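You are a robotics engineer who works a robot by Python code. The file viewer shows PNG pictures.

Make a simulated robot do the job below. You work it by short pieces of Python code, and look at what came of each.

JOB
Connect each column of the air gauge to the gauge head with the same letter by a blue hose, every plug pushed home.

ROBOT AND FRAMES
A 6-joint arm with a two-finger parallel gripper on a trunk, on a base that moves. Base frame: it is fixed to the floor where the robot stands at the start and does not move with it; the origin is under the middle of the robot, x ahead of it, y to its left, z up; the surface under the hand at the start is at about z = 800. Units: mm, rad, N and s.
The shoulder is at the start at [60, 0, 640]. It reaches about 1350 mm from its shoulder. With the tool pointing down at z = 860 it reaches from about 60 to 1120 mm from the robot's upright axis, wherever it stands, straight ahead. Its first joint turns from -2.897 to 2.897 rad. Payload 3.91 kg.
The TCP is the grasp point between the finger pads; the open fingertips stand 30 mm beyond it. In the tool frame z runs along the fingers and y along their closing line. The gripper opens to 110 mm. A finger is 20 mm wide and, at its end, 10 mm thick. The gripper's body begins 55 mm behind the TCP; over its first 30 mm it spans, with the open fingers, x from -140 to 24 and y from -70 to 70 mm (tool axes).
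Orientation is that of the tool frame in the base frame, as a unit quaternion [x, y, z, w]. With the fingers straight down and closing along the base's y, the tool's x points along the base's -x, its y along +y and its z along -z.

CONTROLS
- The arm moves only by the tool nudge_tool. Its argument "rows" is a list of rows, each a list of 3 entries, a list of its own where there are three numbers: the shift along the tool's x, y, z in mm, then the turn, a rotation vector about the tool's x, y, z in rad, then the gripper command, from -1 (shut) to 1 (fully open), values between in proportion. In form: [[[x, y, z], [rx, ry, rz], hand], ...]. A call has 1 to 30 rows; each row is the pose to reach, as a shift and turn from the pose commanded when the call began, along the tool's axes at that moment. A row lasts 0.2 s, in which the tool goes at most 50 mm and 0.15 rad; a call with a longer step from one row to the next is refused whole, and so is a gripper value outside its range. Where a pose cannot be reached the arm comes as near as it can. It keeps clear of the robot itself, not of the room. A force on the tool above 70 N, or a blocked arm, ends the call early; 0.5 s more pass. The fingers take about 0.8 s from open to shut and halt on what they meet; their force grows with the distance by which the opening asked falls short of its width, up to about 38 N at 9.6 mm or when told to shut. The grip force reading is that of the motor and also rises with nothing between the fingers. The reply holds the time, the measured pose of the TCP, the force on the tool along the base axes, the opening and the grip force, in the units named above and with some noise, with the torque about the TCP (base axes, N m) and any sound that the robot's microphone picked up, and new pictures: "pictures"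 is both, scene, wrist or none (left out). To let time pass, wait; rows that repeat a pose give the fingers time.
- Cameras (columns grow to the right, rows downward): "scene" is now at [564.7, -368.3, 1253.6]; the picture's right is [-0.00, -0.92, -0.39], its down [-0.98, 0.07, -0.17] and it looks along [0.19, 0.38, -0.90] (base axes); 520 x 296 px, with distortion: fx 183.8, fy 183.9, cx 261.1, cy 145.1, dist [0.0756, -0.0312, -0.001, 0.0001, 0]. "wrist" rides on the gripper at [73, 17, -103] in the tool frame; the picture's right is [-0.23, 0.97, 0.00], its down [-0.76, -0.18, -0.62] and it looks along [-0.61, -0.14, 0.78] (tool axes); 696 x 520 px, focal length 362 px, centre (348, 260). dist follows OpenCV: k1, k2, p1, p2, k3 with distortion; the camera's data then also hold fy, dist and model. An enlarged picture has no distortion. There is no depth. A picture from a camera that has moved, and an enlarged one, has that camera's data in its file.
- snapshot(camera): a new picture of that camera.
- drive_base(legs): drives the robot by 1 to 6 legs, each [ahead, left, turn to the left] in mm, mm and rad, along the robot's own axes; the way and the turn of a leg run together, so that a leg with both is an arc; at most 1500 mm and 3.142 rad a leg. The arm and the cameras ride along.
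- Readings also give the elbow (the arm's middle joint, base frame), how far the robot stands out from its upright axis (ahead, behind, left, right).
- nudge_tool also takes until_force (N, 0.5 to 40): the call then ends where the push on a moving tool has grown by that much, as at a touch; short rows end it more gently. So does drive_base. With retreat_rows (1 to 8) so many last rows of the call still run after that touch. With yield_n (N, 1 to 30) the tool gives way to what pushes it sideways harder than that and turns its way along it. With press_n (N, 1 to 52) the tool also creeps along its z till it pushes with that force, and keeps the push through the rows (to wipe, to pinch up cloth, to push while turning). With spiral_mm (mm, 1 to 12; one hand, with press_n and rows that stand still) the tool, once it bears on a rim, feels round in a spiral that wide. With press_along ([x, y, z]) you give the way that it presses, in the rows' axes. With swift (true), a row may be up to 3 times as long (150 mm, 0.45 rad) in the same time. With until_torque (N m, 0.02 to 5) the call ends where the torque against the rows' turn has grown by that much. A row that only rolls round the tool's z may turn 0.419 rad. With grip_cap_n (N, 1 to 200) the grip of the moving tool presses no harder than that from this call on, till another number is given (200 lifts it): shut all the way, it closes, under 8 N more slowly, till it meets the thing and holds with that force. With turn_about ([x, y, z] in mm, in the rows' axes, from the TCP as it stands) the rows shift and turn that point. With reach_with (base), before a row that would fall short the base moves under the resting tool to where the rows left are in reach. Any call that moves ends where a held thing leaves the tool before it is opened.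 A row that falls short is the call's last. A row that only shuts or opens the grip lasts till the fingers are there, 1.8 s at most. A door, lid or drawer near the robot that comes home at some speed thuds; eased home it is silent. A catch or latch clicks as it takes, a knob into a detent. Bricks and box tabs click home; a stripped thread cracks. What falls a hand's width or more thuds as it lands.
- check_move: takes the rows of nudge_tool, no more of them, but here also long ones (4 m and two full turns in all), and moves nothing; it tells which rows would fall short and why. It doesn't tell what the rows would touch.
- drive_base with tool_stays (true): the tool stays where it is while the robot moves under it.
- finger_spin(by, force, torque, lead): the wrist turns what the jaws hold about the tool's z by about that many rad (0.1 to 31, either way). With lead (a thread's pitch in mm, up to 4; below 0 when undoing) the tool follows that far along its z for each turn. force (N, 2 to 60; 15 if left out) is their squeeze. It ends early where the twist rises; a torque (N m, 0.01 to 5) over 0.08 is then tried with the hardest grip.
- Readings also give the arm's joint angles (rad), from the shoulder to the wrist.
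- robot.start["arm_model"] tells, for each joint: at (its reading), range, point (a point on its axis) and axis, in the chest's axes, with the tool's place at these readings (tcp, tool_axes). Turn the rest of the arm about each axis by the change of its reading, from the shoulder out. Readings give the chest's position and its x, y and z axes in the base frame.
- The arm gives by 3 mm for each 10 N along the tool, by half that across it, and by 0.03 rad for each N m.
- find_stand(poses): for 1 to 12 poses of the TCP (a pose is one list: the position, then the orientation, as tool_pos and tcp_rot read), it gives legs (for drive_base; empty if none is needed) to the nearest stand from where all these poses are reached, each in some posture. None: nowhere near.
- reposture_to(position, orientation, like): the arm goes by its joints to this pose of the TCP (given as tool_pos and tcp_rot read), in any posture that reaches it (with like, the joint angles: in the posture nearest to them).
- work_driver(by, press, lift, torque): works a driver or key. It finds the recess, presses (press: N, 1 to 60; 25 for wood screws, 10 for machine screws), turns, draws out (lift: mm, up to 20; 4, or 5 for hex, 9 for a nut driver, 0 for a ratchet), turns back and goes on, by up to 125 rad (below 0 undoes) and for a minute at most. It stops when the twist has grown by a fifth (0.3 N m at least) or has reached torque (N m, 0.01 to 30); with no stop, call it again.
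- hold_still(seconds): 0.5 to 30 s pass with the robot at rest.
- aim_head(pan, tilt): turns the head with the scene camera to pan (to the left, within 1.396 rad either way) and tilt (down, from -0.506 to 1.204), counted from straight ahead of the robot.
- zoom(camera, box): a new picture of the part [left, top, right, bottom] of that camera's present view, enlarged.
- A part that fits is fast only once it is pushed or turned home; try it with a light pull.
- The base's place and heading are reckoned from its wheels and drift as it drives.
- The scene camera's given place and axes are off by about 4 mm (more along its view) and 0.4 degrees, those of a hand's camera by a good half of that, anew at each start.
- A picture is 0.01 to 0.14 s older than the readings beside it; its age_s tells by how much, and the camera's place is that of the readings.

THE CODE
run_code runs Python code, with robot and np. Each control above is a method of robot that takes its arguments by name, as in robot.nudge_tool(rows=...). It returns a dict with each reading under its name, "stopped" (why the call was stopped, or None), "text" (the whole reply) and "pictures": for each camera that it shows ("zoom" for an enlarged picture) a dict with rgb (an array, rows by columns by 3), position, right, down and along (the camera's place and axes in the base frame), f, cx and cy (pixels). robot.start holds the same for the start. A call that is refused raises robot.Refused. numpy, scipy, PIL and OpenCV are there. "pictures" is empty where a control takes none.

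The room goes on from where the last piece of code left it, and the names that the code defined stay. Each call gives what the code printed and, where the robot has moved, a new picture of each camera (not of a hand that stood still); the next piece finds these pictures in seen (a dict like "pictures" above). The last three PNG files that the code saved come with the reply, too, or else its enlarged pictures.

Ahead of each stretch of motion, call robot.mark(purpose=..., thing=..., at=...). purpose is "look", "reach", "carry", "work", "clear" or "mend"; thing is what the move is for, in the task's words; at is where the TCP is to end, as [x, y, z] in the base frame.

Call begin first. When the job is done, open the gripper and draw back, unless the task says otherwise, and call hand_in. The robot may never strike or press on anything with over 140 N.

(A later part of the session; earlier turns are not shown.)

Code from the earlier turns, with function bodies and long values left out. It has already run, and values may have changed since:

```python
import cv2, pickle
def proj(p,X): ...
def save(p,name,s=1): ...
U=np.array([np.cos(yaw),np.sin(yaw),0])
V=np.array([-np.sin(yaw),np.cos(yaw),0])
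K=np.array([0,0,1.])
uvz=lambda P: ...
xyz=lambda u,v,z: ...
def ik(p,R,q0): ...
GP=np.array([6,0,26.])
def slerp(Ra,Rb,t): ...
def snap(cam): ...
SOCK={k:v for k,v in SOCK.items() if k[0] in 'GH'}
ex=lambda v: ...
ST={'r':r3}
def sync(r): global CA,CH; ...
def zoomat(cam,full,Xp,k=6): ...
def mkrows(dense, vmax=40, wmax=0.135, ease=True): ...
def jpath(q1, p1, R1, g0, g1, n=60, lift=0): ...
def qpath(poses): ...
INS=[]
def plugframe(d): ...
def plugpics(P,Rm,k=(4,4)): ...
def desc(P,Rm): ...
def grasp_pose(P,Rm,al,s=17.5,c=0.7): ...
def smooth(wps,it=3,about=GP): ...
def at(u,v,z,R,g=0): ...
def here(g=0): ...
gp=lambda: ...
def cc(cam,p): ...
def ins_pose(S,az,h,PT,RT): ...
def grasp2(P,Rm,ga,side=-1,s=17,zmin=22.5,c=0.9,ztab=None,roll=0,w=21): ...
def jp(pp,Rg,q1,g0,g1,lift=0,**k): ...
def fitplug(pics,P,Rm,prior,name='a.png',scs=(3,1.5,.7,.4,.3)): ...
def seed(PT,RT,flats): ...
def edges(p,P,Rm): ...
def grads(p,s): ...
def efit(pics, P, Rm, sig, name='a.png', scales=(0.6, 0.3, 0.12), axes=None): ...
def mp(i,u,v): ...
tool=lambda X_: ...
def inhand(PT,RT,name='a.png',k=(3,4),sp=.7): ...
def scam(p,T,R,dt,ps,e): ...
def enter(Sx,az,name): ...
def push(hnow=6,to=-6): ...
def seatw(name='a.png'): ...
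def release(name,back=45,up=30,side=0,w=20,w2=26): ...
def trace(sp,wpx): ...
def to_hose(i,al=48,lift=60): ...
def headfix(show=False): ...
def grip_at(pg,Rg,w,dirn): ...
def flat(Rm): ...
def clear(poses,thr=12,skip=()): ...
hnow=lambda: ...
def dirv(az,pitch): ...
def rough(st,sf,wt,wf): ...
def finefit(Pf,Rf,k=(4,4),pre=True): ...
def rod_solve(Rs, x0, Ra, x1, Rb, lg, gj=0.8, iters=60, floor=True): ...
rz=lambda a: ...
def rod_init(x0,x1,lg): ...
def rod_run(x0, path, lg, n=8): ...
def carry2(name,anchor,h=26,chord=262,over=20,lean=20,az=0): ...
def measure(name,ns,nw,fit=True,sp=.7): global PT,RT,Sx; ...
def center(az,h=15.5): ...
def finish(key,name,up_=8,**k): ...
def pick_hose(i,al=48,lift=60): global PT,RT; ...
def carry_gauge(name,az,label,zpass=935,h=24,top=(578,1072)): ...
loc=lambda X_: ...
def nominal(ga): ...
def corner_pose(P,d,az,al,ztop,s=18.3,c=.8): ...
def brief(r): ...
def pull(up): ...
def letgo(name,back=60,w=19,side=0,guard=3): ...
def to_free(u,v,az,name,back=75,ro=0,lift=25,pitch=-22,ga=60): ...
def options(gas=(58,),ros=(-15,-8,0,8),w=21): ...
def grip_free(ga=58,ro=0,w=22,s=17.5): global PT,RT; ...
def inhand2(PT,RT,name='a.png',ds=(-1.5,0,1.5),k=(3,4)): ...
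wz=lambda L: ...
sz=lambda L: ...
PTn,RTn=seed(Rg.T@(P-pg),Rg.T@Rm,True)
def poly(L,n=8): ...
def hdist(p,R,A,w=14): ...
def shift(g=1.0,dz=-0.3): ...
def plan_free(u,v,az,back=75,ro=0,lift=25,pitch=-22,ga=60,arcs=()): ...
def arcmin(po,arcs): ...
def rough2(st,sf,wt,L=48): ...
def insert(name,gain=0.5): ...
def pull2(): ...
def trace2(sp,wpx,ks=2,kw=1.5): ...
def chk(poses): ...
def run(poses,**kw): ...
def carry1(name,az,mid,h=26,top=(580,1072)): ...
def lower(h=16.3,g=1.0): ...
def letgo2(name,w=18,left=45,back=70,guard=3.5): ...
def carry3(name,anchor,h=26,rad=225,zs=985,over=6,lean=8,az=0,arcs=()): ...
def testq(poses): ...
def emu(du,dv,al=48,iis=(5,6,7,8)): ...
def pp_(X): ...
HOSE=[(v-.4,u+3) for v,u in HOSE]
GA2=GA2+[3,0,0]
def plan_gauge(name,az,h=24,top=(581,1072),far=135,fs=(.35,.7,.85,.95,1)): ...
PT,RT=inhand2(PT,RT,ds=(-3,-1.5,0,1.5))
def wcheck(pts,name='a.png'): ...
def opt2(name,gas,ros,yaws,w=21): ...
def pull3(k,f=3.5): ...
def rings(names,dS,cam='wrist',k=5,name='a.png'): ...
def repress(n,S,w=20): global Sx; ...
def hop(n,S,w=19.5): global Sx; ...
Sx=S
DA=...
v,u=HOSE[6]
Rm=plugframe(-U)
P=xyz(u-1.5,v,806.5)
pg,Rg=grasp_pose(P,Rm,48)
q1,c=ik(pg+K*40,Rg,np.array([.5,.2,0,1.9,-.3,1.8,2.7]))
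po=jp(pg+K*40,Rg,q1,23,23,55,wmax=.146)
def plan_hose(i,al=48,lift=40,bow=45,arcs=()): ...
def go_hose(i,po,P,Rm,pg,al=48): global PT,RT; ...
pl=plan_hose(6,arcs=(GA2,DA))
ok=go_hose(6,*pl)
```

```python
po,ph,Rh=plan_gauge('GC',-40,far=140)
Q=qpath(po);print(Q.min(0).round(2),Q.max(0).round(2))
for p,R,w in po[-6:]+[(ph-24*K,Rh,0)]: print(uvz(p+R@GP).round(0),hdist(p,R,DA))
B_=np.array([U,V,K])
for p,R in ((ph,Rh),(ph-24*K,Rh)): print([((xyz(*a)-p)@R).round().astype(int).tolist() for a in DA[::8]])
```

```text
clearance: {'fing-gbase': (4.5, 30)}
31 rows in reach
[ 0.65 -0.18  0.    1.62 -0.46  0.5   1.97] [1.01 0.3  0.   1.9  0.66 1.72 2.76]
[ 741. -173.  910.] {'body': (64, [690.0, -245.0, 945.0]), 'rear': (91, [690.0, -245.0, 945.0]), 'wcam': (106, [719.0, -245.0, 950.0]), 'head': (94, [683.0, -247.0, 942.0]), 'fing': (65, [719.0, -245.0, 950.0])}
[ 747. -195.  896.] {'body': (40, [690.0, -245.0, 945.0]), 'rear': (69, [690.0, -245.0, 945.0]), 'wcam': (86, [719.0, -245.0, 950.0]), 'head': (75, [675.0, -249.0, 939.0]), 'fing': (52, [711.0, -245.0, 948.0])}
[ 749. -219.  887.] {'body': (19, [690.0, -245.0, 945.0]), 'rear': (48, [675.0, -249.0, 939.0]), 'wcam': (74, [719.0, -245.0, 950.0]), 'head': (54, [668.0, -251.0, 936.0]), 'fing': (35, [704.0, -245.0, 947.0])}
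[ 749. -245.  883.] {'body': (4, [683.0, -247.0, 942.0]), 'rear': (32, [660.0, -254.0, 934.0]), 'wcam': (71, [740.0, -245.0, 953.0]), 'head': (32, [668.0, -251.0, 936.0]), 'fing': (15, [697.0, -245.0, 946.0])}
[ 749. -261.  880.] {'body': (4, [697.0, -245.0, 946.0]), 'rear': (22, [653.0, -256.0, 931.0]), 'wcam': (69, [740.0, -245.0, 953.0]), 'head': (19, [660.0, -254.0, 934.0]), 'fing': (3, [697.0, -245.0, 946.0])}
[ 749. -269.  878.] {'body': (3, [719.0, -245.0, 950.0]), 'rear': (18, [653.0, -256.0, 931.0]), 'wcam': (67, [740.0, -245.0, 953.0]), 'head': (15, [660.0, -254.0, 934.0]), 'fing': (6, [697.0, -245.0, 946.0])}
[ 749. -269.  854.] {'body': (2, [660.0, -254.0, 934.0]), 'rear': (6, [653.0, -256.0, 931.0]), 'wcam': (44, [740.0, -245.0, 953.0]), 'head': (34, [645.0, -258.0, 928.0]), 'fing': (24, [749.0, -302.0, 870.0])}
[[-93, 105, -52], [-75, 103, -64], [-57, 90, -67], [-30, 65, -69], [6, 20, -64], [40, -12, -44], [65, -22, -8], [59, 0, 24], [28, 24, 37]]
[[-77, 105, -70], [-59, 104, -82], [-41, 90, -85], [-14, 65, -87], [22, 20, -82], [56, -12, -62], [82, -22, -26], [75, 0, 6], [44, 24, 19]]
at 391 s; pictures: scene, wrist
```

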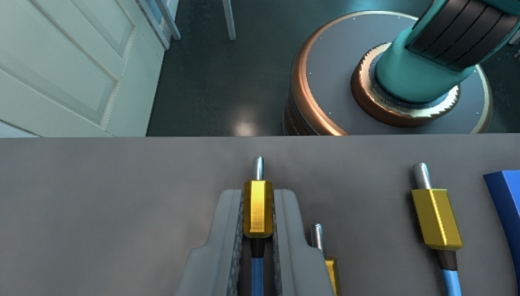

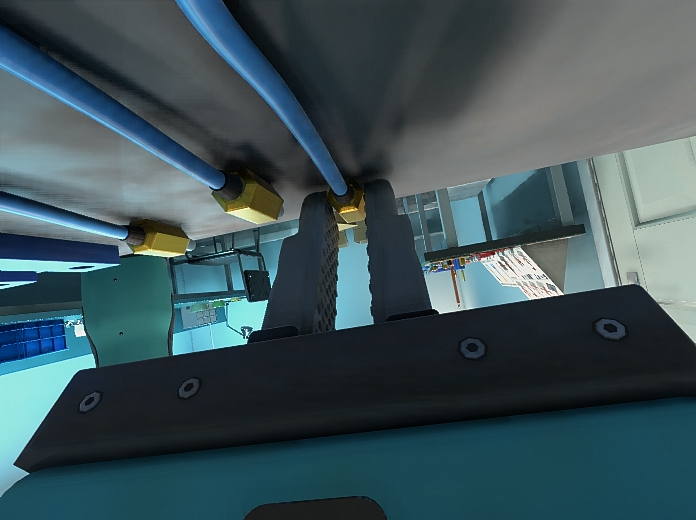

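```python
robot.mark(purpose='carry',thing='plug of blue hose to column C of the air gauge',at=(ph-K*24).round().tolist())
r=run(po)
e=measure('GC',['GC','GB','GA'],[],sp=1.2)
```

```text
uvz [ 736. -251.  896.] F [ 0.1  0.  -0.6] M [ 0.01 -0.01 -0.02] w 13.4 q [0.892, 0.291, 0.0, 1.63, 0.279, 0.508, 2.74]
socket offset [1.48 0.19 0.97] [ 0. -0. -0.] res mm [-0. -0. -0. -0.  0. -0.]
in hand [-6.18 -0.03 39.46] gamma 42.7 side -0.0 roll 1.1 [2.86 2.96]
tip-socket [ 1.97  3.42 11.8 ] axis [-0.01, 0.002, -1.0]
at 399 s; pictures: scene, wrist, b.png, a.png
```

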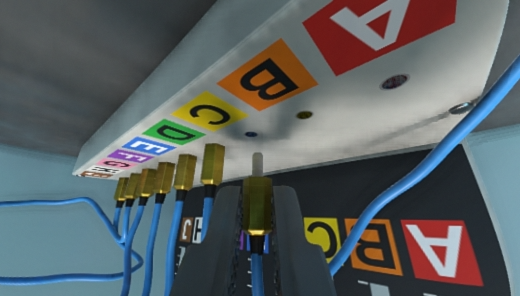

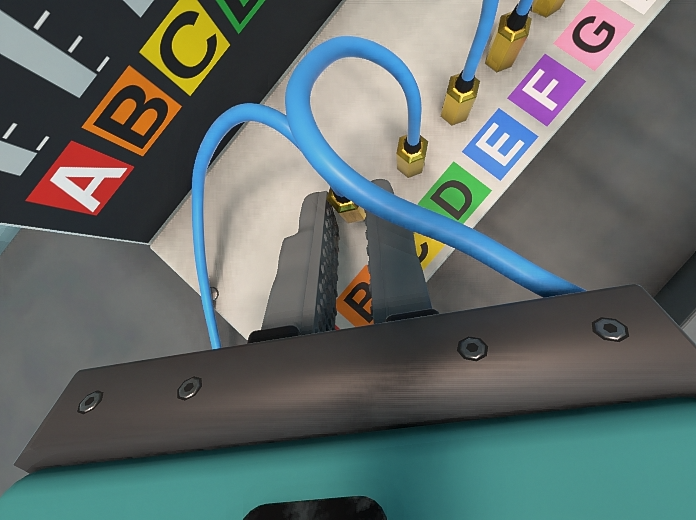

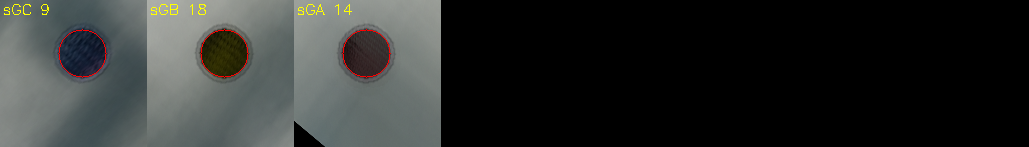

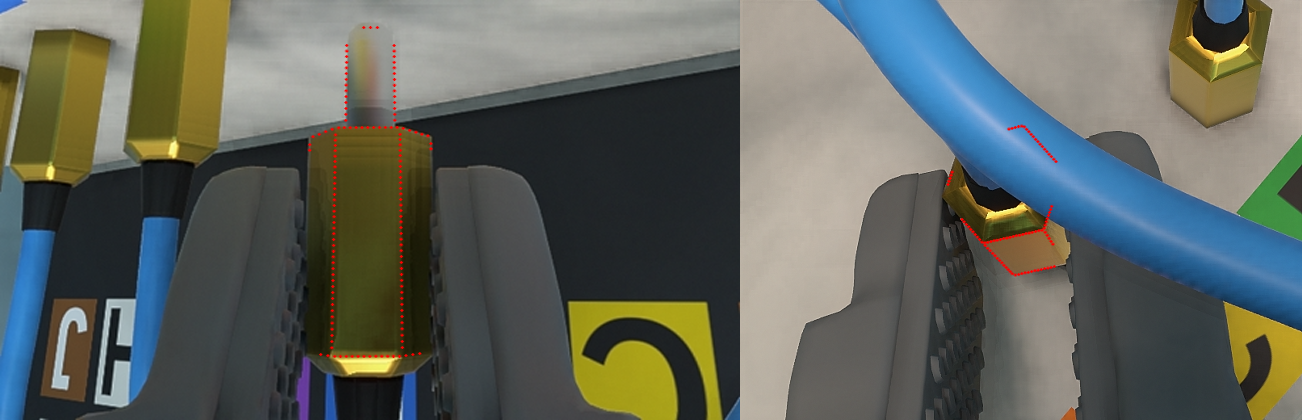

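```python
r=lower(16.5,.85);e=measure('GC',['GB','GA','GC'],[],fit=False);seatw('c.png')
```

```text
uvz [ 730.2 -254.3  884.8] F [-0.2  0.4 -0.8] M [ 0.03  0.02 -0.02] w 13.4 q [0.897, 0.297, 0.0, 1.641, 0.295, 0.492, 2.719]
socket offset [-1.47  0.04  0.13] [-0.4  0.1  0.2] res mm [-0.   -0.03  0.    0.02]
tip-socket [-0.73  0.19  1.48] axis [-0.008, 0.001, -1.0]
at 400 s; pictures: scene, wrist, b.png, c.png
```

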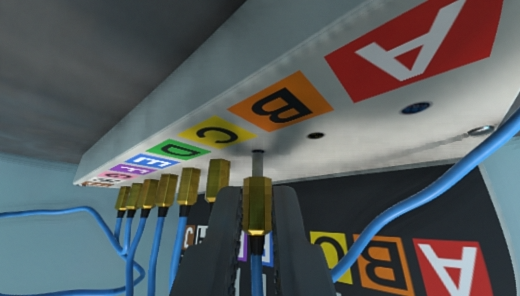

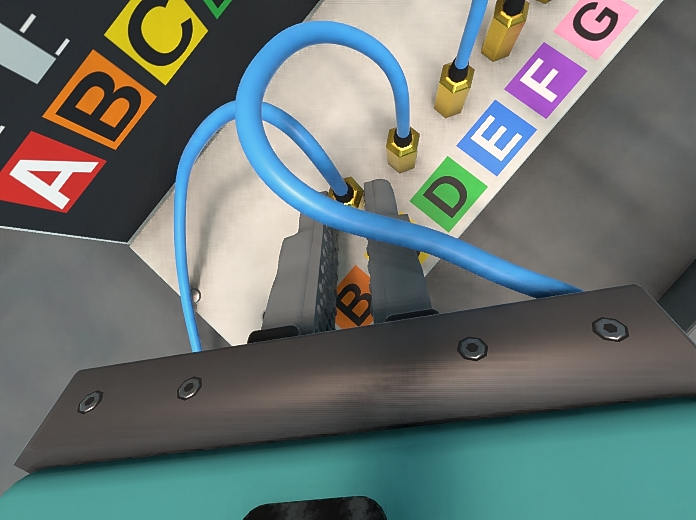

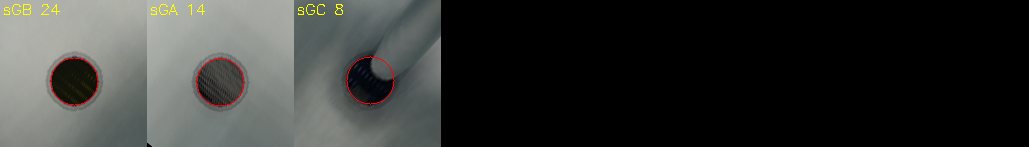

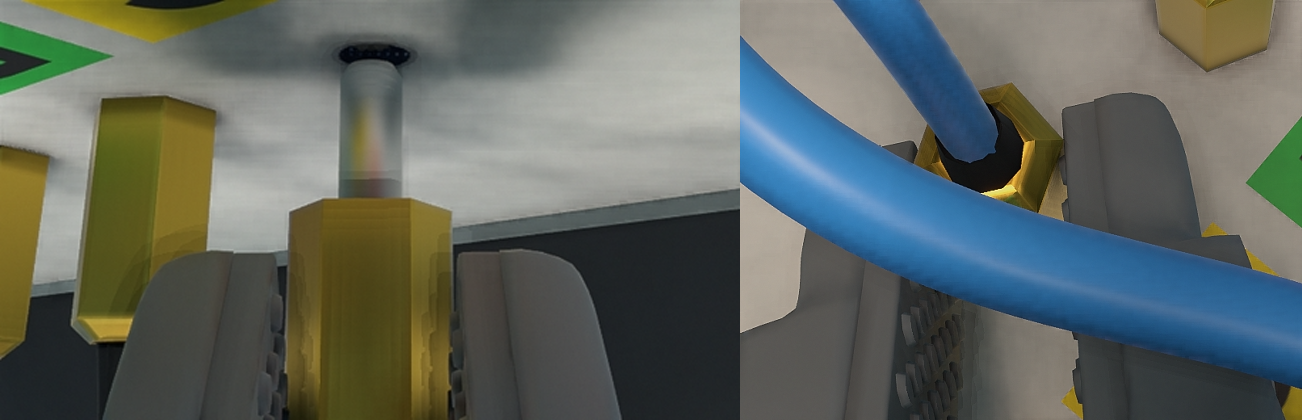

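```python
ok=insert('plug of blue hose into column C of the air gauge',gain=0.6);print(ok)
if ok: r,m=pull3(2.15,3.5)
```

```text
uvz [ 731.6 -255.1  875.9] F [1.7 1.9 3.6] M [ 0.05 -0.11  0.07] w 13.4 q [0.899, 0.302, 0.0, 1.651, 0.314, 0.478, 2.7]
h 6.6
uvz [ 732.8 -254.8  867.8] F [-0.4  3.3 13. ] M [-0.12 -0.17  0.06] w 13.4 q [0.897, 0.307, 0.0, 1.662, 0.323, 0.459, 2.691]
   >> heard: snap
moved [ 1.26  0.39 -8.1 ]
h -1.4
True
uvz [ 733.3 -255.1  868.2] F [-3.1  3.7 -2.1] M [0.08 0.11 0.03] w 13.4 q [0.897, 0.307, 0.0, 1.653, 0.304, 0.476, 2.709]
rose 0.4
at 403 s; pictures: scene, wrist, a.png
```

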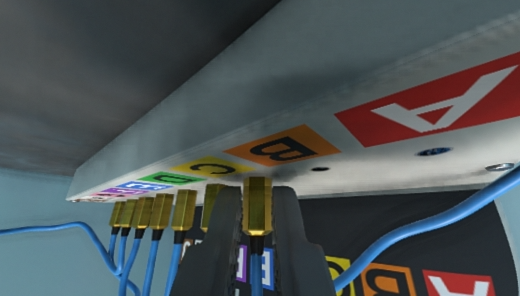

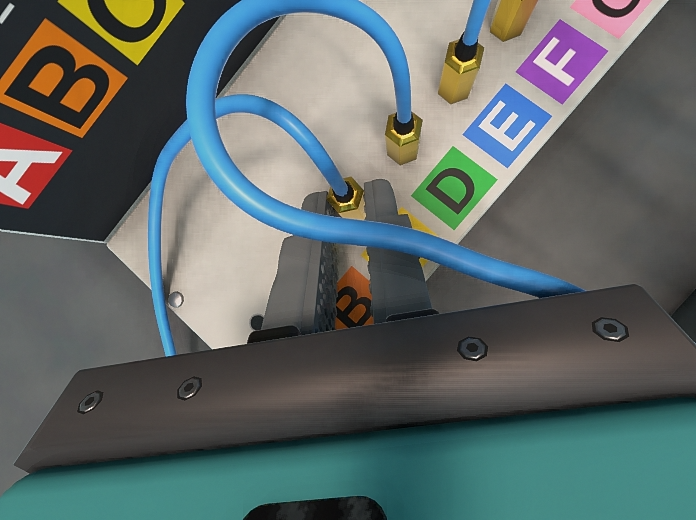

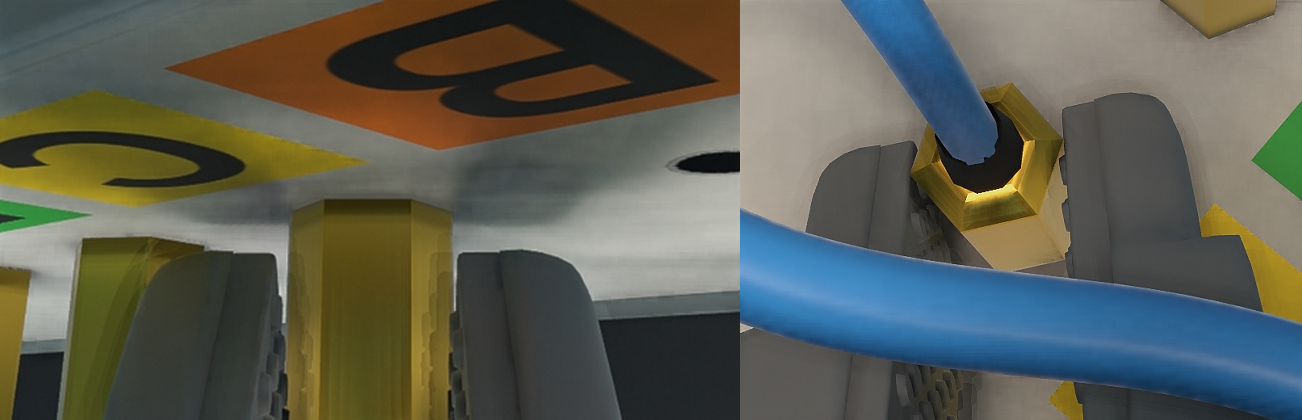

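```python
INS.append('GC')
r=letgo2('plug of blue hose in column C',left=25,back=62)
headfix();Sf=cc('scene',snap('scene'));Wf=cc('wrist',snap('wrist'))
```

```text
clearance: {'fing-gbase': (5.8, 0), 'fing-plugGC': (1.2, 0)}
23 rows in reach
uvz [ 733.1 -254.3  871.1] F [-0.4  0.4  0.4] M [-0.01  0.01 -0.04] w 17.3 q [0.895, 0.305, 0.0, 1.653, 0.298, 0.482, 2.716]
uvz [ 696.1 -188.8  944.6] F [ 0.7 -0.5  0.5] M [-0.02 -0.03 -0.01] w 17.3 q [0.878, 0.154, 0.0, 1.721, 0.23, 0.55, 2.794]
at 409 s; pictures: scene, wrist, 1626_zoom.png
```

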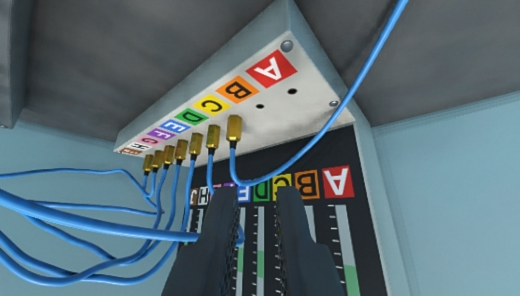

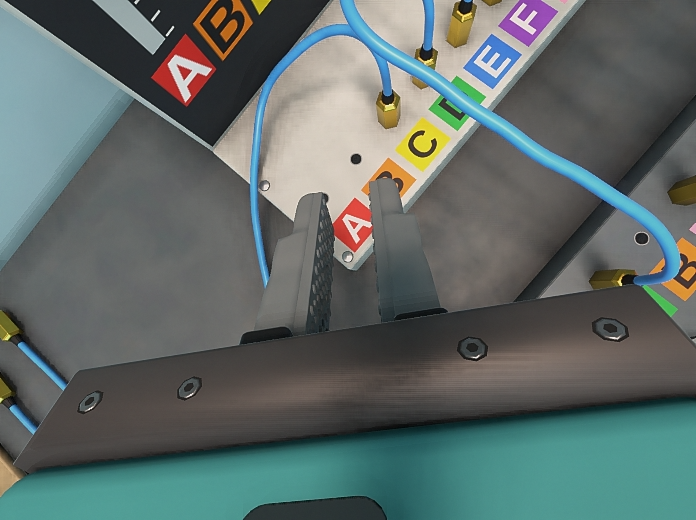

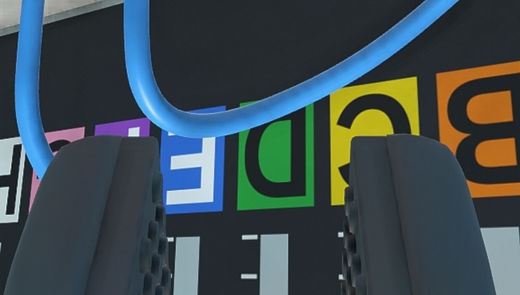

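```python
tr=trace([(233,148),(235,175),(250,184),(285,165),(320,135),(352,92),(382,42),(402,2)],[(388,92),(382,55),(355,32),(310,42),(275,72),(259,130),(254,200),(260,260),(267,288)])
print(tr);P_=np.array(tr)[:,:3];print(np.linalg.norm(np.diff(P_,axis=0),axis=1).sum())
t2=trace([(2,197),(50,217),(100,227),(150,235),(195,237),(240,240)],[(670,275),(672,250),(640,215),(560,168),(490,122),(430,78),(380,48),(352,20),(347,0)]);print(t2)
```

```text
[[755.0, -273.0, 866.0, 0.0], [760.0, -273.0, 893.0, 0.1], [775.0, -267.0, 900.0, 0.0], [804.0, -244.0, 878.0, 0.1], [798.0, -200.0, 857.0, 0.0], [782.0, -164.0, 835.0, 0.1], [763.0, -139.0, 819.0, 0.1], [750.0, -125.0, 810.0, 0.0]]
238.7290630897025
[[633.0, -267.0, 923.0, 0.1], [649.0, -262.0, 929.0, 0.2], [666.0, -259.0, 934.0, 0.2], [687.0, -255.0, 938.0, 0.2], [713.0, -254.0, 941.0, 0.0], [751.0, -253.0, 946.0, 0.0]]
at 409 s; pictures: none, as the robot has not moved
```

```python
DA=poly([(585,-268,870),(590,-270,891),(608,-268,908),(633,-267,923),(666,-259,934),(713,-254,941),(751,-253,946),(780,-270,938),(775,-295,915),(752,-302,885)])
CA=poly(P_.tolist()) if False else None
CH_=poly(P_.tolist());sync(ST['r'])
po,Pf,Rf,pg=plan_free(668,-38,133,pitch=-3,ga=66,arcs=(DA,CH_))
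robot.mark(purpose='reach',thing='free plug of blue hose C',at=pg.round().tolist())
r=run(po);headfix(True)
```

```text
clearance: {'head-panel': (9.4, 24)}
25 rows in reach
{'head': (38, 21, [740.0, -253.0, 945.0]), 'fing': (38, 0, [713.0, -254.0, 941.0])}
{}
uvz [704.4 -77.9 902.7] F [-0.1 -0.   0.1] M [-0.04 -0.02  0.01] w 21.7 q [0.747, 0.377, 0.0, 1.419, 0.03, 1.707, 0.073]
dt [-0.005, -0.0044] 5.0 0.7 0.75
at 414 s; pictures: scene, wrist, 1636_zoom.png
```

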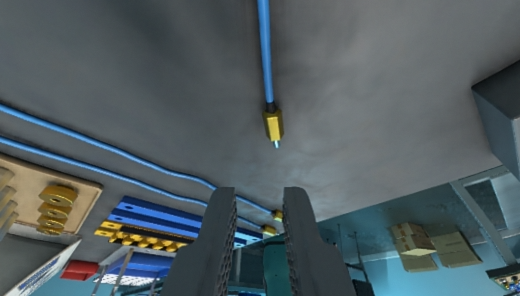

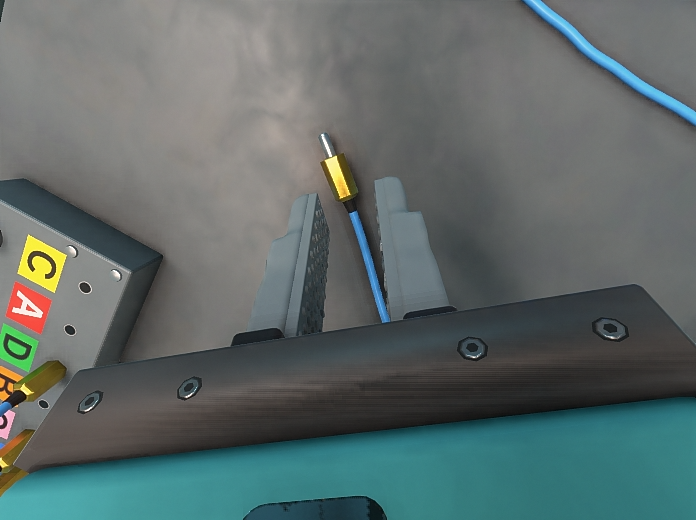

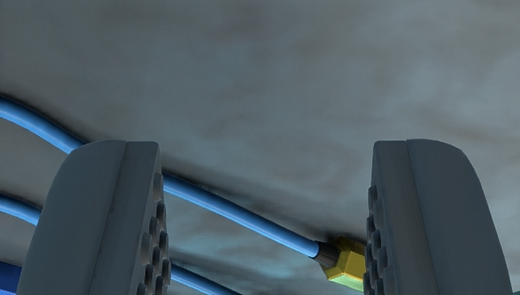

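```python
Pf,Rf=finefit(*rough((277,148),(270.5,103),(323,133),(352,211)))
Pf0,Rf0=Pf.copy(),Rf.copy()
opt2('HC',(66,69,72),(0,4),(0,6))
```

```text
rough [664. -54. 810.] [700. -84. 810.] [0.2 0. ] 47.1
plug front [674.64 -63.06 807.55] az 142.2 pitch -0.3 roll 1.8
[2.87 3.57] tip [663.6 -54.5 807.5]
yaw 0 ga 66 ro 0 zc 27.1 clearance: {'rear-panel': (19.3, 0), 'head-gbase': (3.9, 0), 'head-panel': (13.0, 0), 'fing-table': (1.0, 0)}
yaw 0 ga 66 ro 4 zc 28.5 clearance: {'rear-panel': (18.9, 0), 'head-gbase': (7.3, 0), 'head-panel': (10.3, 0), 'fing-table': (0.8, 0)}
    at the head: clearance: {'body-pins': (17.4, 0), 'fing-hblock': (7.8, 1), 'fing-pins': (11.2, 0)}
yaw 0 ga 69 ro 0 zc 26.6 clearance: {'head-gbase': (7.5, 0), 'head-panel': (18.2, 0), 'fing-table': (0.9, 0)}
yaw 0 ga 69 ro 4 zc 28.0 clearance: {'head-gbase': (11.1, 0), 'head-panel': (16.2, 0), 'fing-table': (0.8, 0)}
    at the head: clearance: {'body-pins': (14.8, 1), 'fing-hblock': (7.4, 0), 'fing-pins': (8.5, 0)}
yaw 0 ga 72 ro 0 zc 26.2 clearance: {'head-gbase': (11.6, 0), 'head-panel': (24.0, 0), 'fing-table': (1.0, 0)}
yaw 0 ga 72 ro 4 zc 27.5 clearance: {'head-gbase': (14.6, 0), 'head-panel': (22.5, 0), 'fing-table': (0.8, 0)}
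    at the head: clearance: {'body-hblock': (21.0, 0), 'body-pins': (13.1, 1), 'wcam-table': (19.8, 0), 'fing-hblock': (7.2, 0), 'fing-pins': (6.0, 0)}
yaw 6 ga 66 ro 0 zc 27.1 clearance: {'rear-panel': (19.5, 0), 'head-gbase': (10.0, 0), 'head-panel': (15.8, 0), 'fing-table': (1.0, 0)}
yaw 6 ga 66 ro 4 zc 28.5 clearance: {'rear-panel': (22.4, 0), 'head-gbase': (13.4, 0), 'head-panel': (12.4, 0), 'fing-table': (0.8, 0)}
yaw 6 ga 69 ro 0 zc 26.6 clearance: {'head-gbase': (13.7, 0), 'head-panel': (20.2, 0), 'fing-table': (0.9, 0)}
yaw 6 ga 69 ro 4 zc 28.0 clearance: {'head-gbase': (17.1, 0), 'head-panel': (17.6, 0), 'fing-table': (0.8, 0)}
yaw 6 ga 72 ro 0 zc 26.2 clearance: {'head-gbase': (16.9, 0), 'fing-table': (1.0, 0)}
yaw 6 ga 72 ro 4 zc 27.5 clearance: {'head-gbase': (20.6, 0), 'head-panel': (23.3, 0), 'fing-table': (0.8, 0)}
at 414 s; pictures: a.png
```

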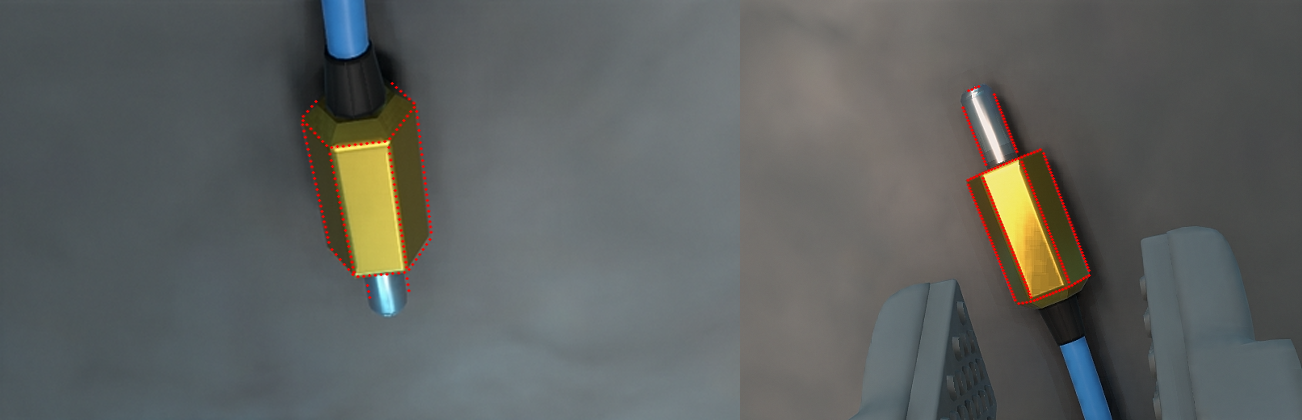

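```python
def grip_free2(ga,ro,yaw,label,w=22,ztab=800.6,s=17.5):
    global PT,RT
    A=Pf0-15*Rf0[:,2];Rf=ex(K*np.radians(yaw))@Rf0;Pf=A+15*Rf[:,2]
    pg,Rg,zc=grasp2(Pf,Rf,ga,roll=ro,s=s,ztab=ztab);z=Rg[:,2]
    po=mkrows(smooth([here(w),(pg-48*z,Rg,w),(pg-24*z,Rg,w),(pg-4*z,Rg,w)]),vmax=15,wmax=.13)[:-1]+[(pg-3.5*z,Rg,w),(pg-1*z,Rg,w),(pg,Rg,w),(pg,Rg,w),(pg,Rg,0)]
    c=clear(po[:-1],14);chk(po)
    if any(v[0]<(.3 if k[0]=='fing' else 6) for k,v in c.items()): raise RuntimeError('too close')
    robot.mark(purpose='reach',thing=label,at=pg.round().tolist())
    r=run(po);headfix()
    PT,RT=inhand2(*seed(Rg.T@(Pf-pg),Rg.T@Rf,r['grip_width']<12.4),ds=(-1.5,0,1.5))
grip_free2(69,0,3,'free plug of blue hose C')
```

```text
clearance: {'head-panel': (2.7, 2), 'head-gbase': (10.7, 8), 'fing-table': (1.6, 9)}
11 rows in reach
Traceback (most recent call last):
  File "code202", line 11, in <module>
    grip_free2(69,0,3,'free plug of blue hose C')
    ~~~~~~~~~~^^^^^^^^^^^^^^^^^^^^^^^^^^^^^^^^^^^
  File "code202", line 7, in grip_free2
    if any(v[0]<(.3 if k[0]=='fing' else 6) for k,v in c.items()): raise RuntimeError('too close')
                                                                   ^^^^^^^^^^^^^^^^^^^^^^^^^^^^^^^
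RuntimeError: too close
at 414 s; pictures: scene, wrist
```

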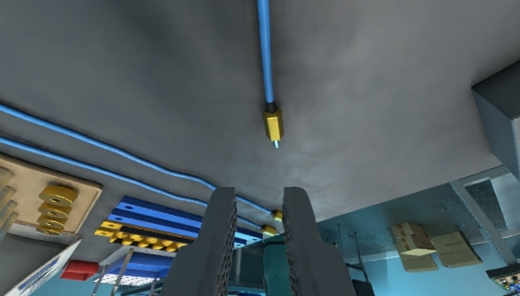

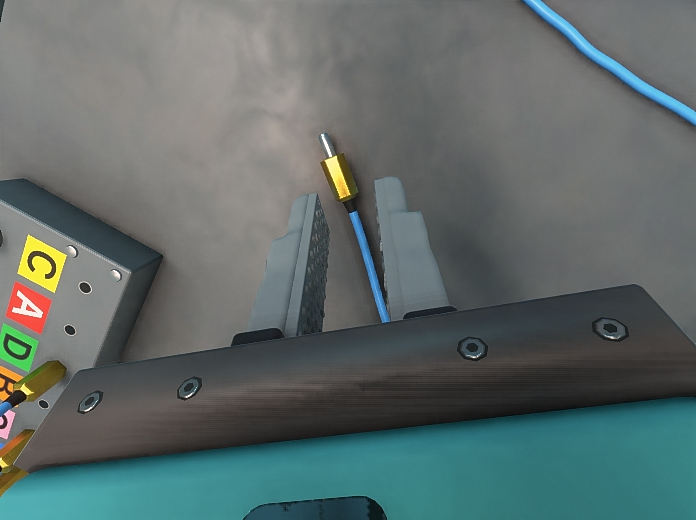

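```python
def grip_free2(ga,ro,yaw,label,w=22,ztab=800.6,s=17.5):
    global PT,RT
    A=Pf0-15*Rf0[:,2];Rf=ex(K*np.radians(yaw))@Rf0;Pf=A+15*Rf[:,2]
    pg,Rg,zc=grasp2(Pf,Rf,ga,roll=ro,s=s,ztab=ztab);z=-K
    po=mkrows(smooth([here(w),(pg-50*z+(ST['T']-pg)*[.1,.1,0],slerp(ST['R'],Rg,.8),w),(pg-24*z,Rg,w),(pg-4*z,Rg,w)]),vmax=15,wmax=.13)[:-1]+[(pg-3.5*z,Rg,w),(pg-1*z,Rg,w),(pg,Rg,w),(pg,Rg,w),(pg,Rg,0)]
    c=clear(po[:-1],14);chk(po)
    if any(v[0]<(.3 if k[0]=='fing' else 6) for k,v in c.items()): raise RuntimeError('too close')
    robot.mark(purpose='reach',thing=label,at=pg.round().tolist())
    r=run(po);headfix()
    PT,RT=inhand2(*seed(Rg.T@(Pf-pg),Rg.T@Rf,r['grip_width']<12.4),ds=(-1.5,0,1.5))
grip_free2(69,0,3,'free plug of blue hose C')
```

```text
clearance: {'head-panel': (12.1, 0), 'fing-table': (1.6, 9), 'head-gbase': (10.7, 8)}
11 rows in reach
uvz [696.3 -79.3 832.4] F [0.1 0.  1.2] M [-0.02 -0.03 -0.02] w 13.5 q [0.733, 0.389, 0.0, 1.527, -0.047, 1.578, -0.122]
   >> mean force: [-0.06, 0.23, 0.1]
in hand [16.    0.14 33.67] gamma -68.9 side 0.4 roll 1.0 [3.18 3.34]
at 417 s; pictures: scene, wrist, a.png
```

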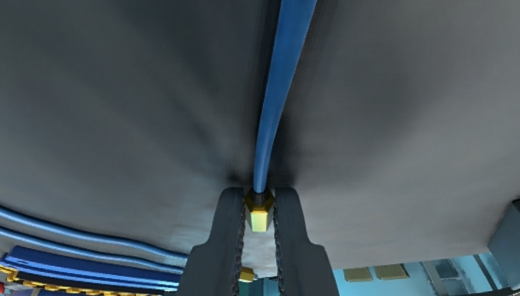

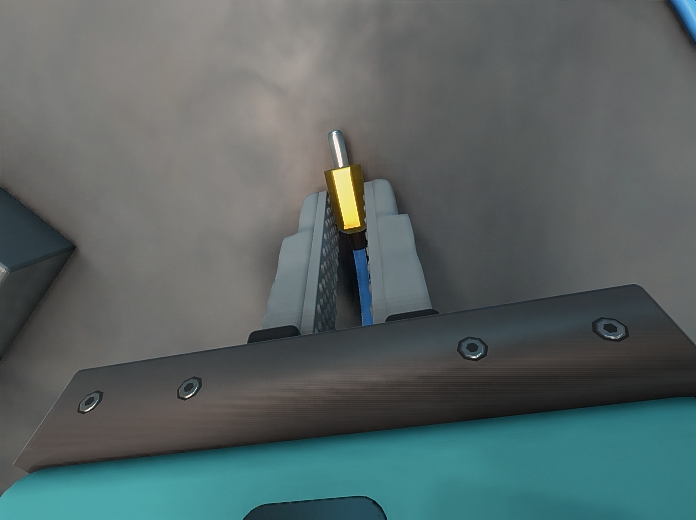

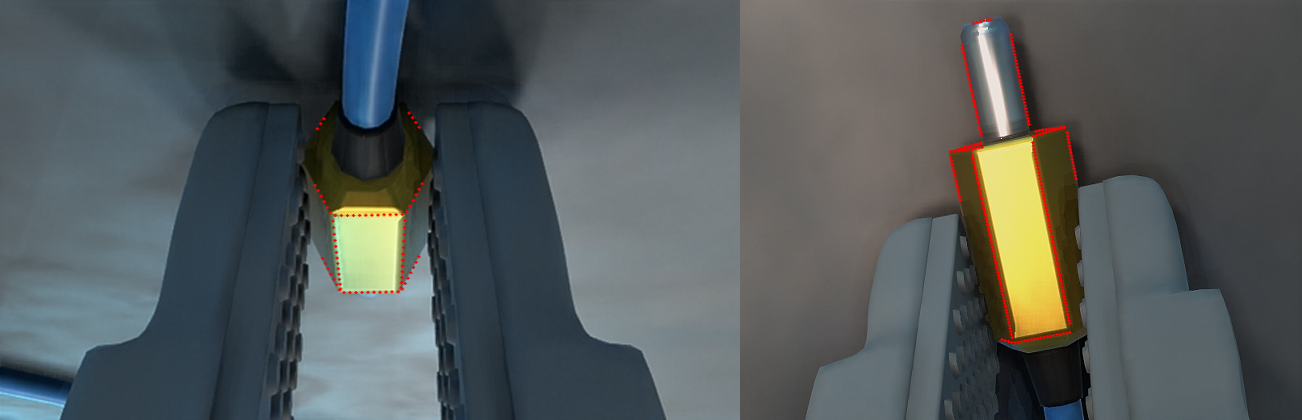

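```python
def carry4(name,anchor,h=26,rad=250,zs=960,over=30,lean=14,az=0,arcs=(),back=.6):
    ph,Rh=ins_pose(SOCK[name],az,h,PT,RT);g0=gp();Rn=ST['R'];A=uvz(SOCK[anchor]);S=uvz(SOCK[name])
    a1=np.degrees(np.arctan2(S[1]-A[1],S[0]-A[0]))%360;a0=np.degrees(np.arctan2(g0[1]-A[1],g0[0]-A[0]))%360;a2=a1+over
    pol=lambda a,rr:(A[0]+rr*np.cos(np.radians(a)),max(A[1]+rr*np.sin(np.radians(a)),-480))
    Rl=ex(U*np.radians(lean))@Rh;f=lambda t:a0+(a2-a0)*t;w3=pol(a2,rad)
    wp=[here(),at(g0[0]-14,g0[1]+2,g0[2]+75,slerp(Rn,Rh,.08)),at(*pol(f(.2),rad-18),zs-15,slerp(Rn,Rh,.55)),at(*pol(f(.45),rad),zs,Rh),at(*pol(f(.75),rad),zs,Rh),at(*w3,zs-15,Rl),at(w3[0]*.5+S[0]*.5,w3[1]*(1-back)+S[1]*back,918,Rl),(ph+K*12-U*4-V*4,slerp(Rl,Rh,.8),0),(ph,Rh,0)]
    po=mkrows(smooth(wp),vmax=27,wmax=.12);clear(po[1:]+[(ph-K*h,Rh,12),(ph-K*h,Rh,18)],15);chk(po);arcmin(po,arcs)
    print('chords',[round(np.linalg.norm(p+R@(PT-34*RT[:,2])-SOCK[anchor]-34*K)) for p,R,g in po])
    print([uvz(p+R@PT).round().astype(int).tolist() for p,R,w in po])
    return po,ph,Rh
po,ph,Rh=carry4('HC','GC',rad=250,over=30,arcs=(DA,GA2))
Q=qpath(po);print(Q.min(0).round(2),Q.max(0).round(2))
```

```text
clearance: {'body-pins': (14.1, 27), 'fing-hblock': (6.8, 27), 'fing-pins': (8.2, 27)}
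28 rows in reach
{'fing': (41, 24, [590.0, -270.0, 891.0])}
{}
chords [198, 196, 196, 200, 205, 211, 217, 223, 228, 234, 240, 246, 251, 257, 262, 265, 266, 266, 266, 265, 263, 251, 233, 217, 202, 189, 182, 179]
[[672, -64, 819], [667, -63, 843], [661, -63, 867], [653, -65, 884], [645, -66, 896], [638, -68, 905], [631, -70, 912], [624, -72, 919], [616, -76, 925], [608, -81, 931], [599, -86, 935], [590, -93, 938], [580, -100, 941], [569, -110, 943], [555, -125, 945], [541, -145, 947], [529, -169, 948], [520, -193, 947], [512, -217, 946], [508, -242, 943], [507, -266, 939], [515, -280, 927], [531, -262, 917], [545, -243, 906], [559, -226, 894], [574, -211, 880], [582, -203, 869], [585, -201, 862]]
[ 0.74 -0.02  0.    1.51 -0.04  0.98 -2.03] [ 1.39  0.38  0.    1.96  1.4   1.58 -0.13]
at 417 s; pictures: scene, wrist
```

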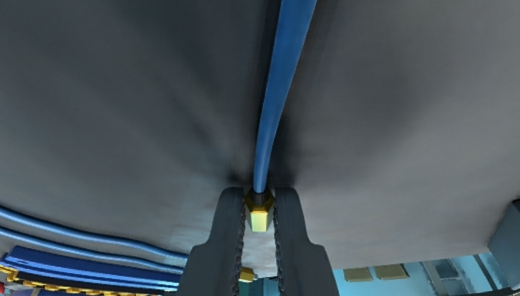

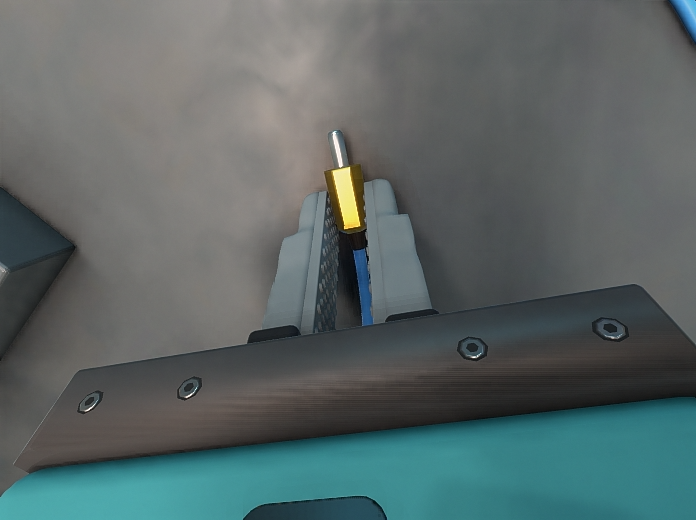

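```python
robot.mark(purpose='carry',thing='plug of blue hose C to gauge head C',at=(ph-K*26).round().tolist())
r=run(po)
e=measure('HC',['HB','HA'],['HB','HA','HC'],sp=1.2)
```

```text
uvz [ 560.9 -201.6  888.3] F [-0.7  0.4  0.3] M [ 0.03  0.01 -0.01] w 13.5 q [1.246, 0.199, 0.0, 1.922, 1.401, 1.117, -2.028]
socket offset [ 1.59 -0.49 -1.24] [ 0.6 -0.1  0.2] res mm [ 0.65  0.02  0.7  -0.28  0.01 -0.02]
in hand [16.04  0.08 33.84] gamma -69.4 side 0.2 roll -0.7 [3.13 4.  ]
tip-socket [-0.01 -0.16 12.52] axis [-0.01, 0.0, -1.0]
at 423 s; pictures: scene, wrist, b.png, a.png
```

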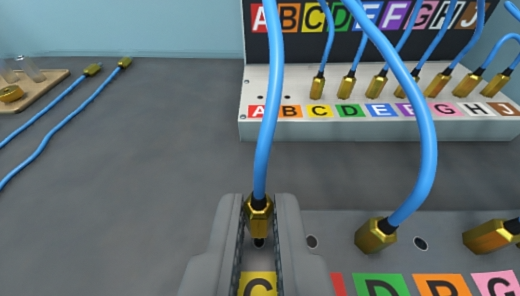

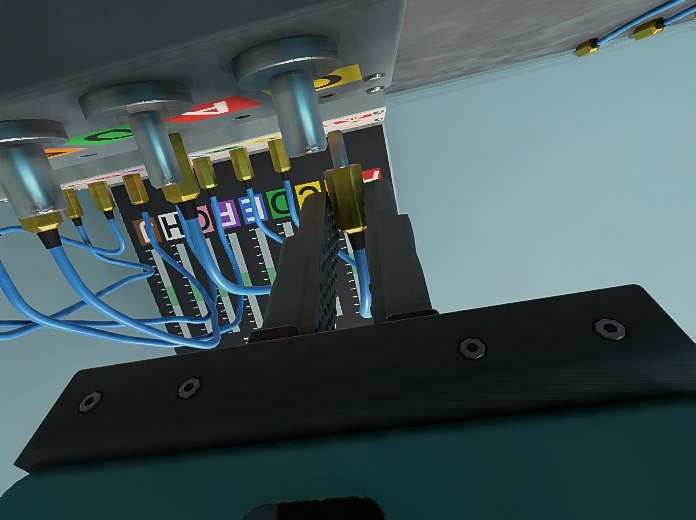

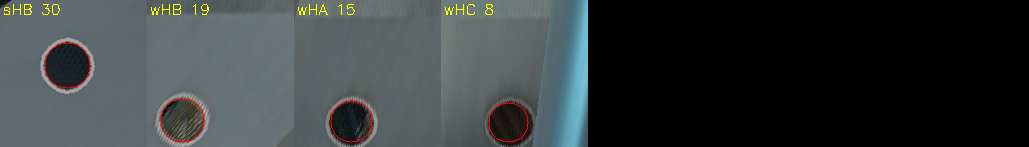

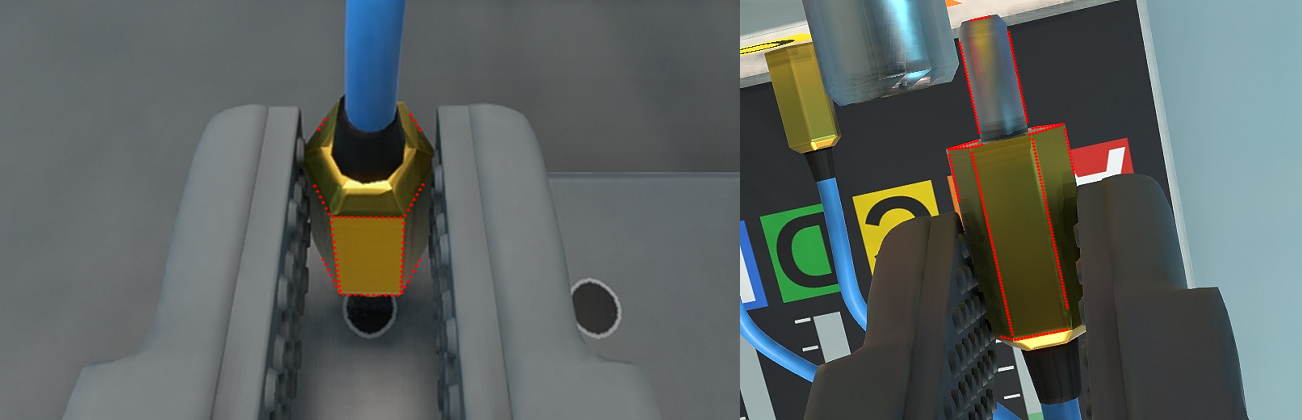

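```python
r=lower(17,.8)
e=measure('HC',['HB','HA'],['HB','HA','HC'],fit=False)
def scheck(pts,cam='scene',name='a.png',k=6):
    full=snap(cam);ims=[]
    for X in pts:
        z=zoomat(cam,full,X,k);c=cc(cam,z);im=np.ascontiguousarray(cv2.resize(z['rgb'],None,fx=1.4,fy=1.4,interpolation=cv2.INTER_CUBIC))
        for a in np.radians(np.arange(0,360,15)):
            u,v=proj(c,X+3.5*(np.cos(a)*U+np.sin(a)*V));cv2.circle(im,(int(round(u*1.4)),int(round(v*1.4))),1,(255,0,0),-1)
        ims.append(im)
    save(np.hstack(ims),name)
scheck([Sx,Sx+SOCK['HA']-SOCK['HC']])
```

```text
uvz [ 559.1 -201.4  878.9] F [-0.2  0.2 -0.5] M [-0.01 -0.02  0.04] w 13.5 q [1.246, 0.206, 0.0, 1.934, 1.41, 1.115, -2.047]
socket offset [-0.32 -0.35 -0.35] [ 0.7 -0.1  1.6] res mm [ 0.53  0.05  0.17 -0.03  0.79 -0.24  0.21 -0.11]
tip-socket [0.1  0.05 2.27] axis [-0.008, 0.003, -1.0]
at 424 s; pictures: scene, wrist, b.png, a.png
```

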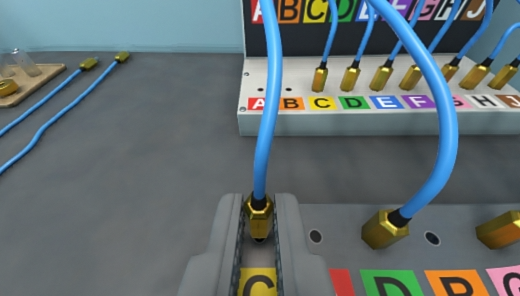

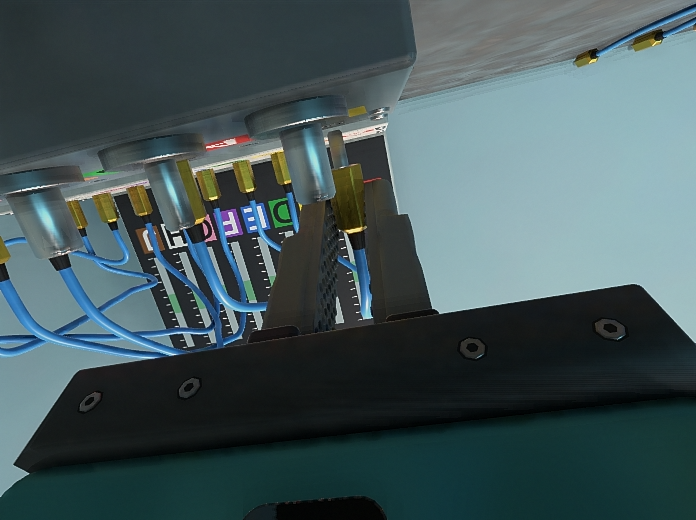

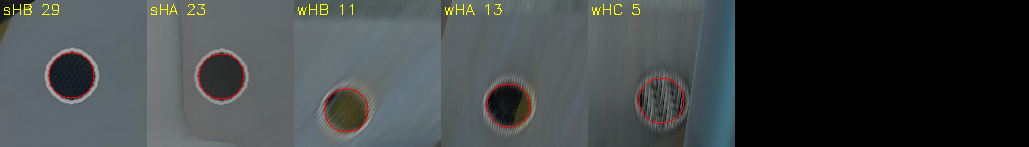

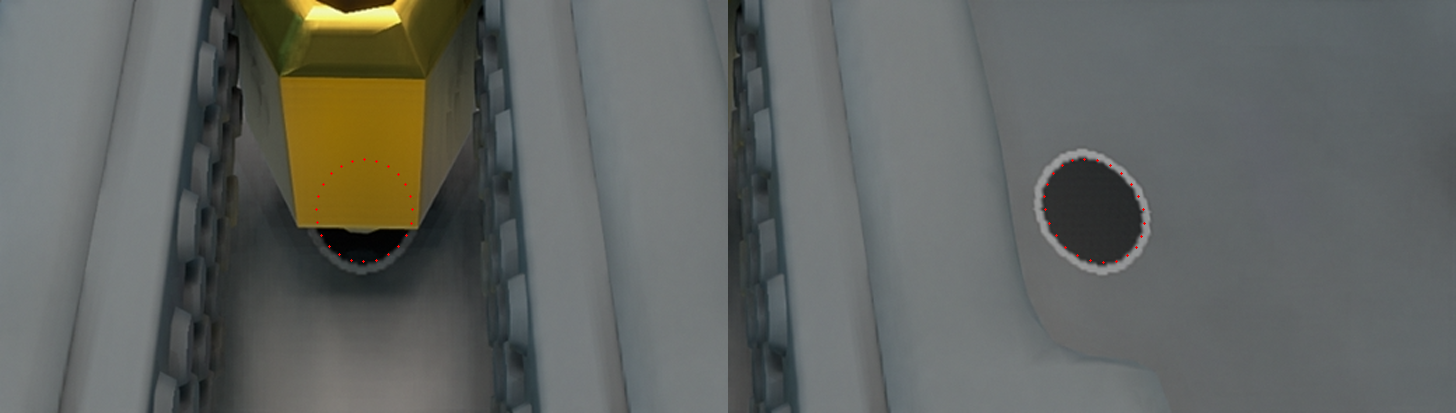

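```python
ok=insert('plug of blue hose C into gauge head C',gain=0.5);print(ok)
if ok: r,m=pull3(2.6,3.5)
```

```text
uvz [ 558.6 -201.1  869.4] F [ 1.3 -3.6  2.4] M [-0.17 -0.09 -0.07] w 13.5 q [1.246, 0.211, 0.0, 1.946, 1.426, 1.11, -2.072]
h 6.9
uvz [ 559.  -200.4  861.8] F [-1.1 -0.1 14.8] M [-0.03 -0.34  0.03] w 13.5 q [1.248, 0.222, 0.0, 1.953, 1.44, 1.114, -2.094]
   >> heard: snap
moved [ 0.49  0.78 -7.6 ]
h -0.5
True
uvz [ 559.5 -200.6  862.1] F [-2.2  1.2 -1.4] M [0.04 0.09 0.06] w 13.5 q [1.246, 0.22, 0.0, 1.948, 1.424, 1.112, -2.077]
rose 0.3
at 427 s; pictures: scene, wrist, a.png
```

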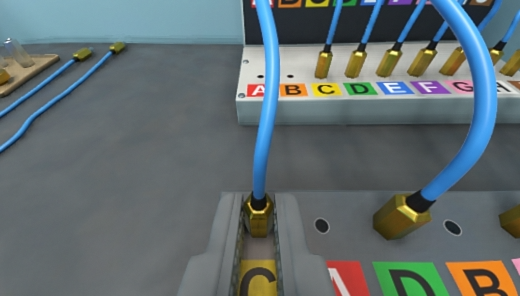

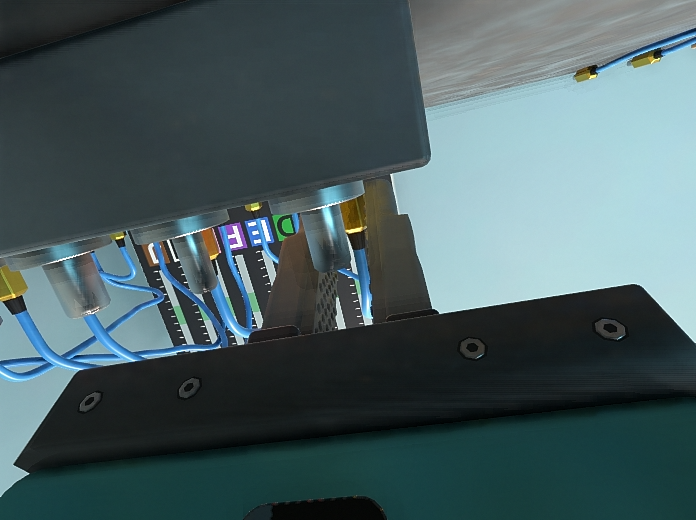

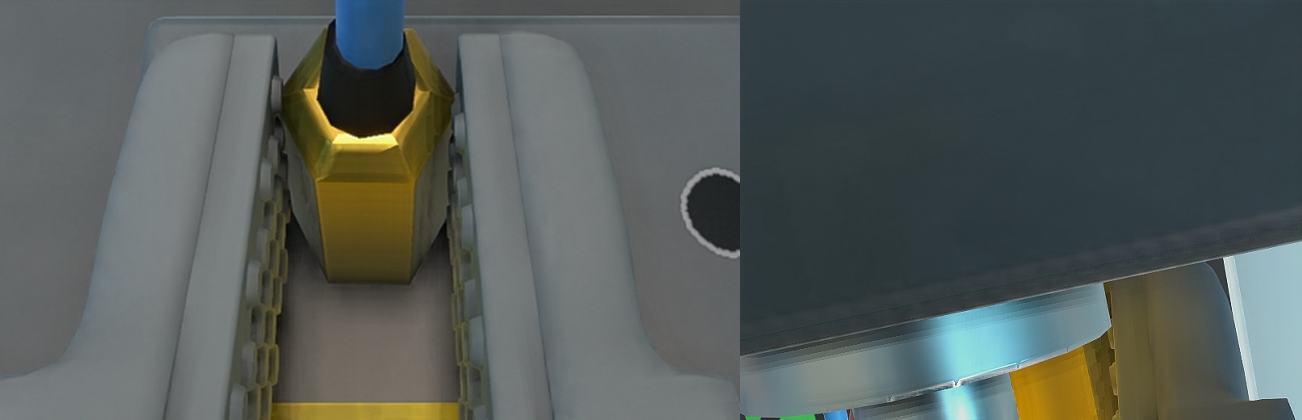

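```python
r,m=pull(1.3)
INS.append('HC')
r=release('plug of blue hose C in gauge head C',back=42,up=55,side=70,w=19.5,w2=23)
headfix(True);Sf=cc('scene',snap('scene'));Wf=cc('wrist',snap('wrist'))
rings(['HG','HD','HC'],xyz(0,0,0),k=5,name='c.png')
```

```text
uvz [ 558.8 -200.8  861.3] F [ 1.4  0.  -7.9] M [-0.01  0.14 -0.02] w 13.5 q [1.246, 0.218, 0.0, 1.95, 1.421, 1.11, -2.075]
rose -0.8
uvz [ 495.7 -128.7  942.5] F [-0.8 -0.  -0.5] M [-0.01 -0.04 -0.05] w 23.7 q [1.312, 0.023, 0.0, 2.032, 1.349, 1.185, -1.967]
dt [0.012, -0.0018] 3.5 0.6 0.88
at 432 s; pictures: scene, wrist, c.png
```

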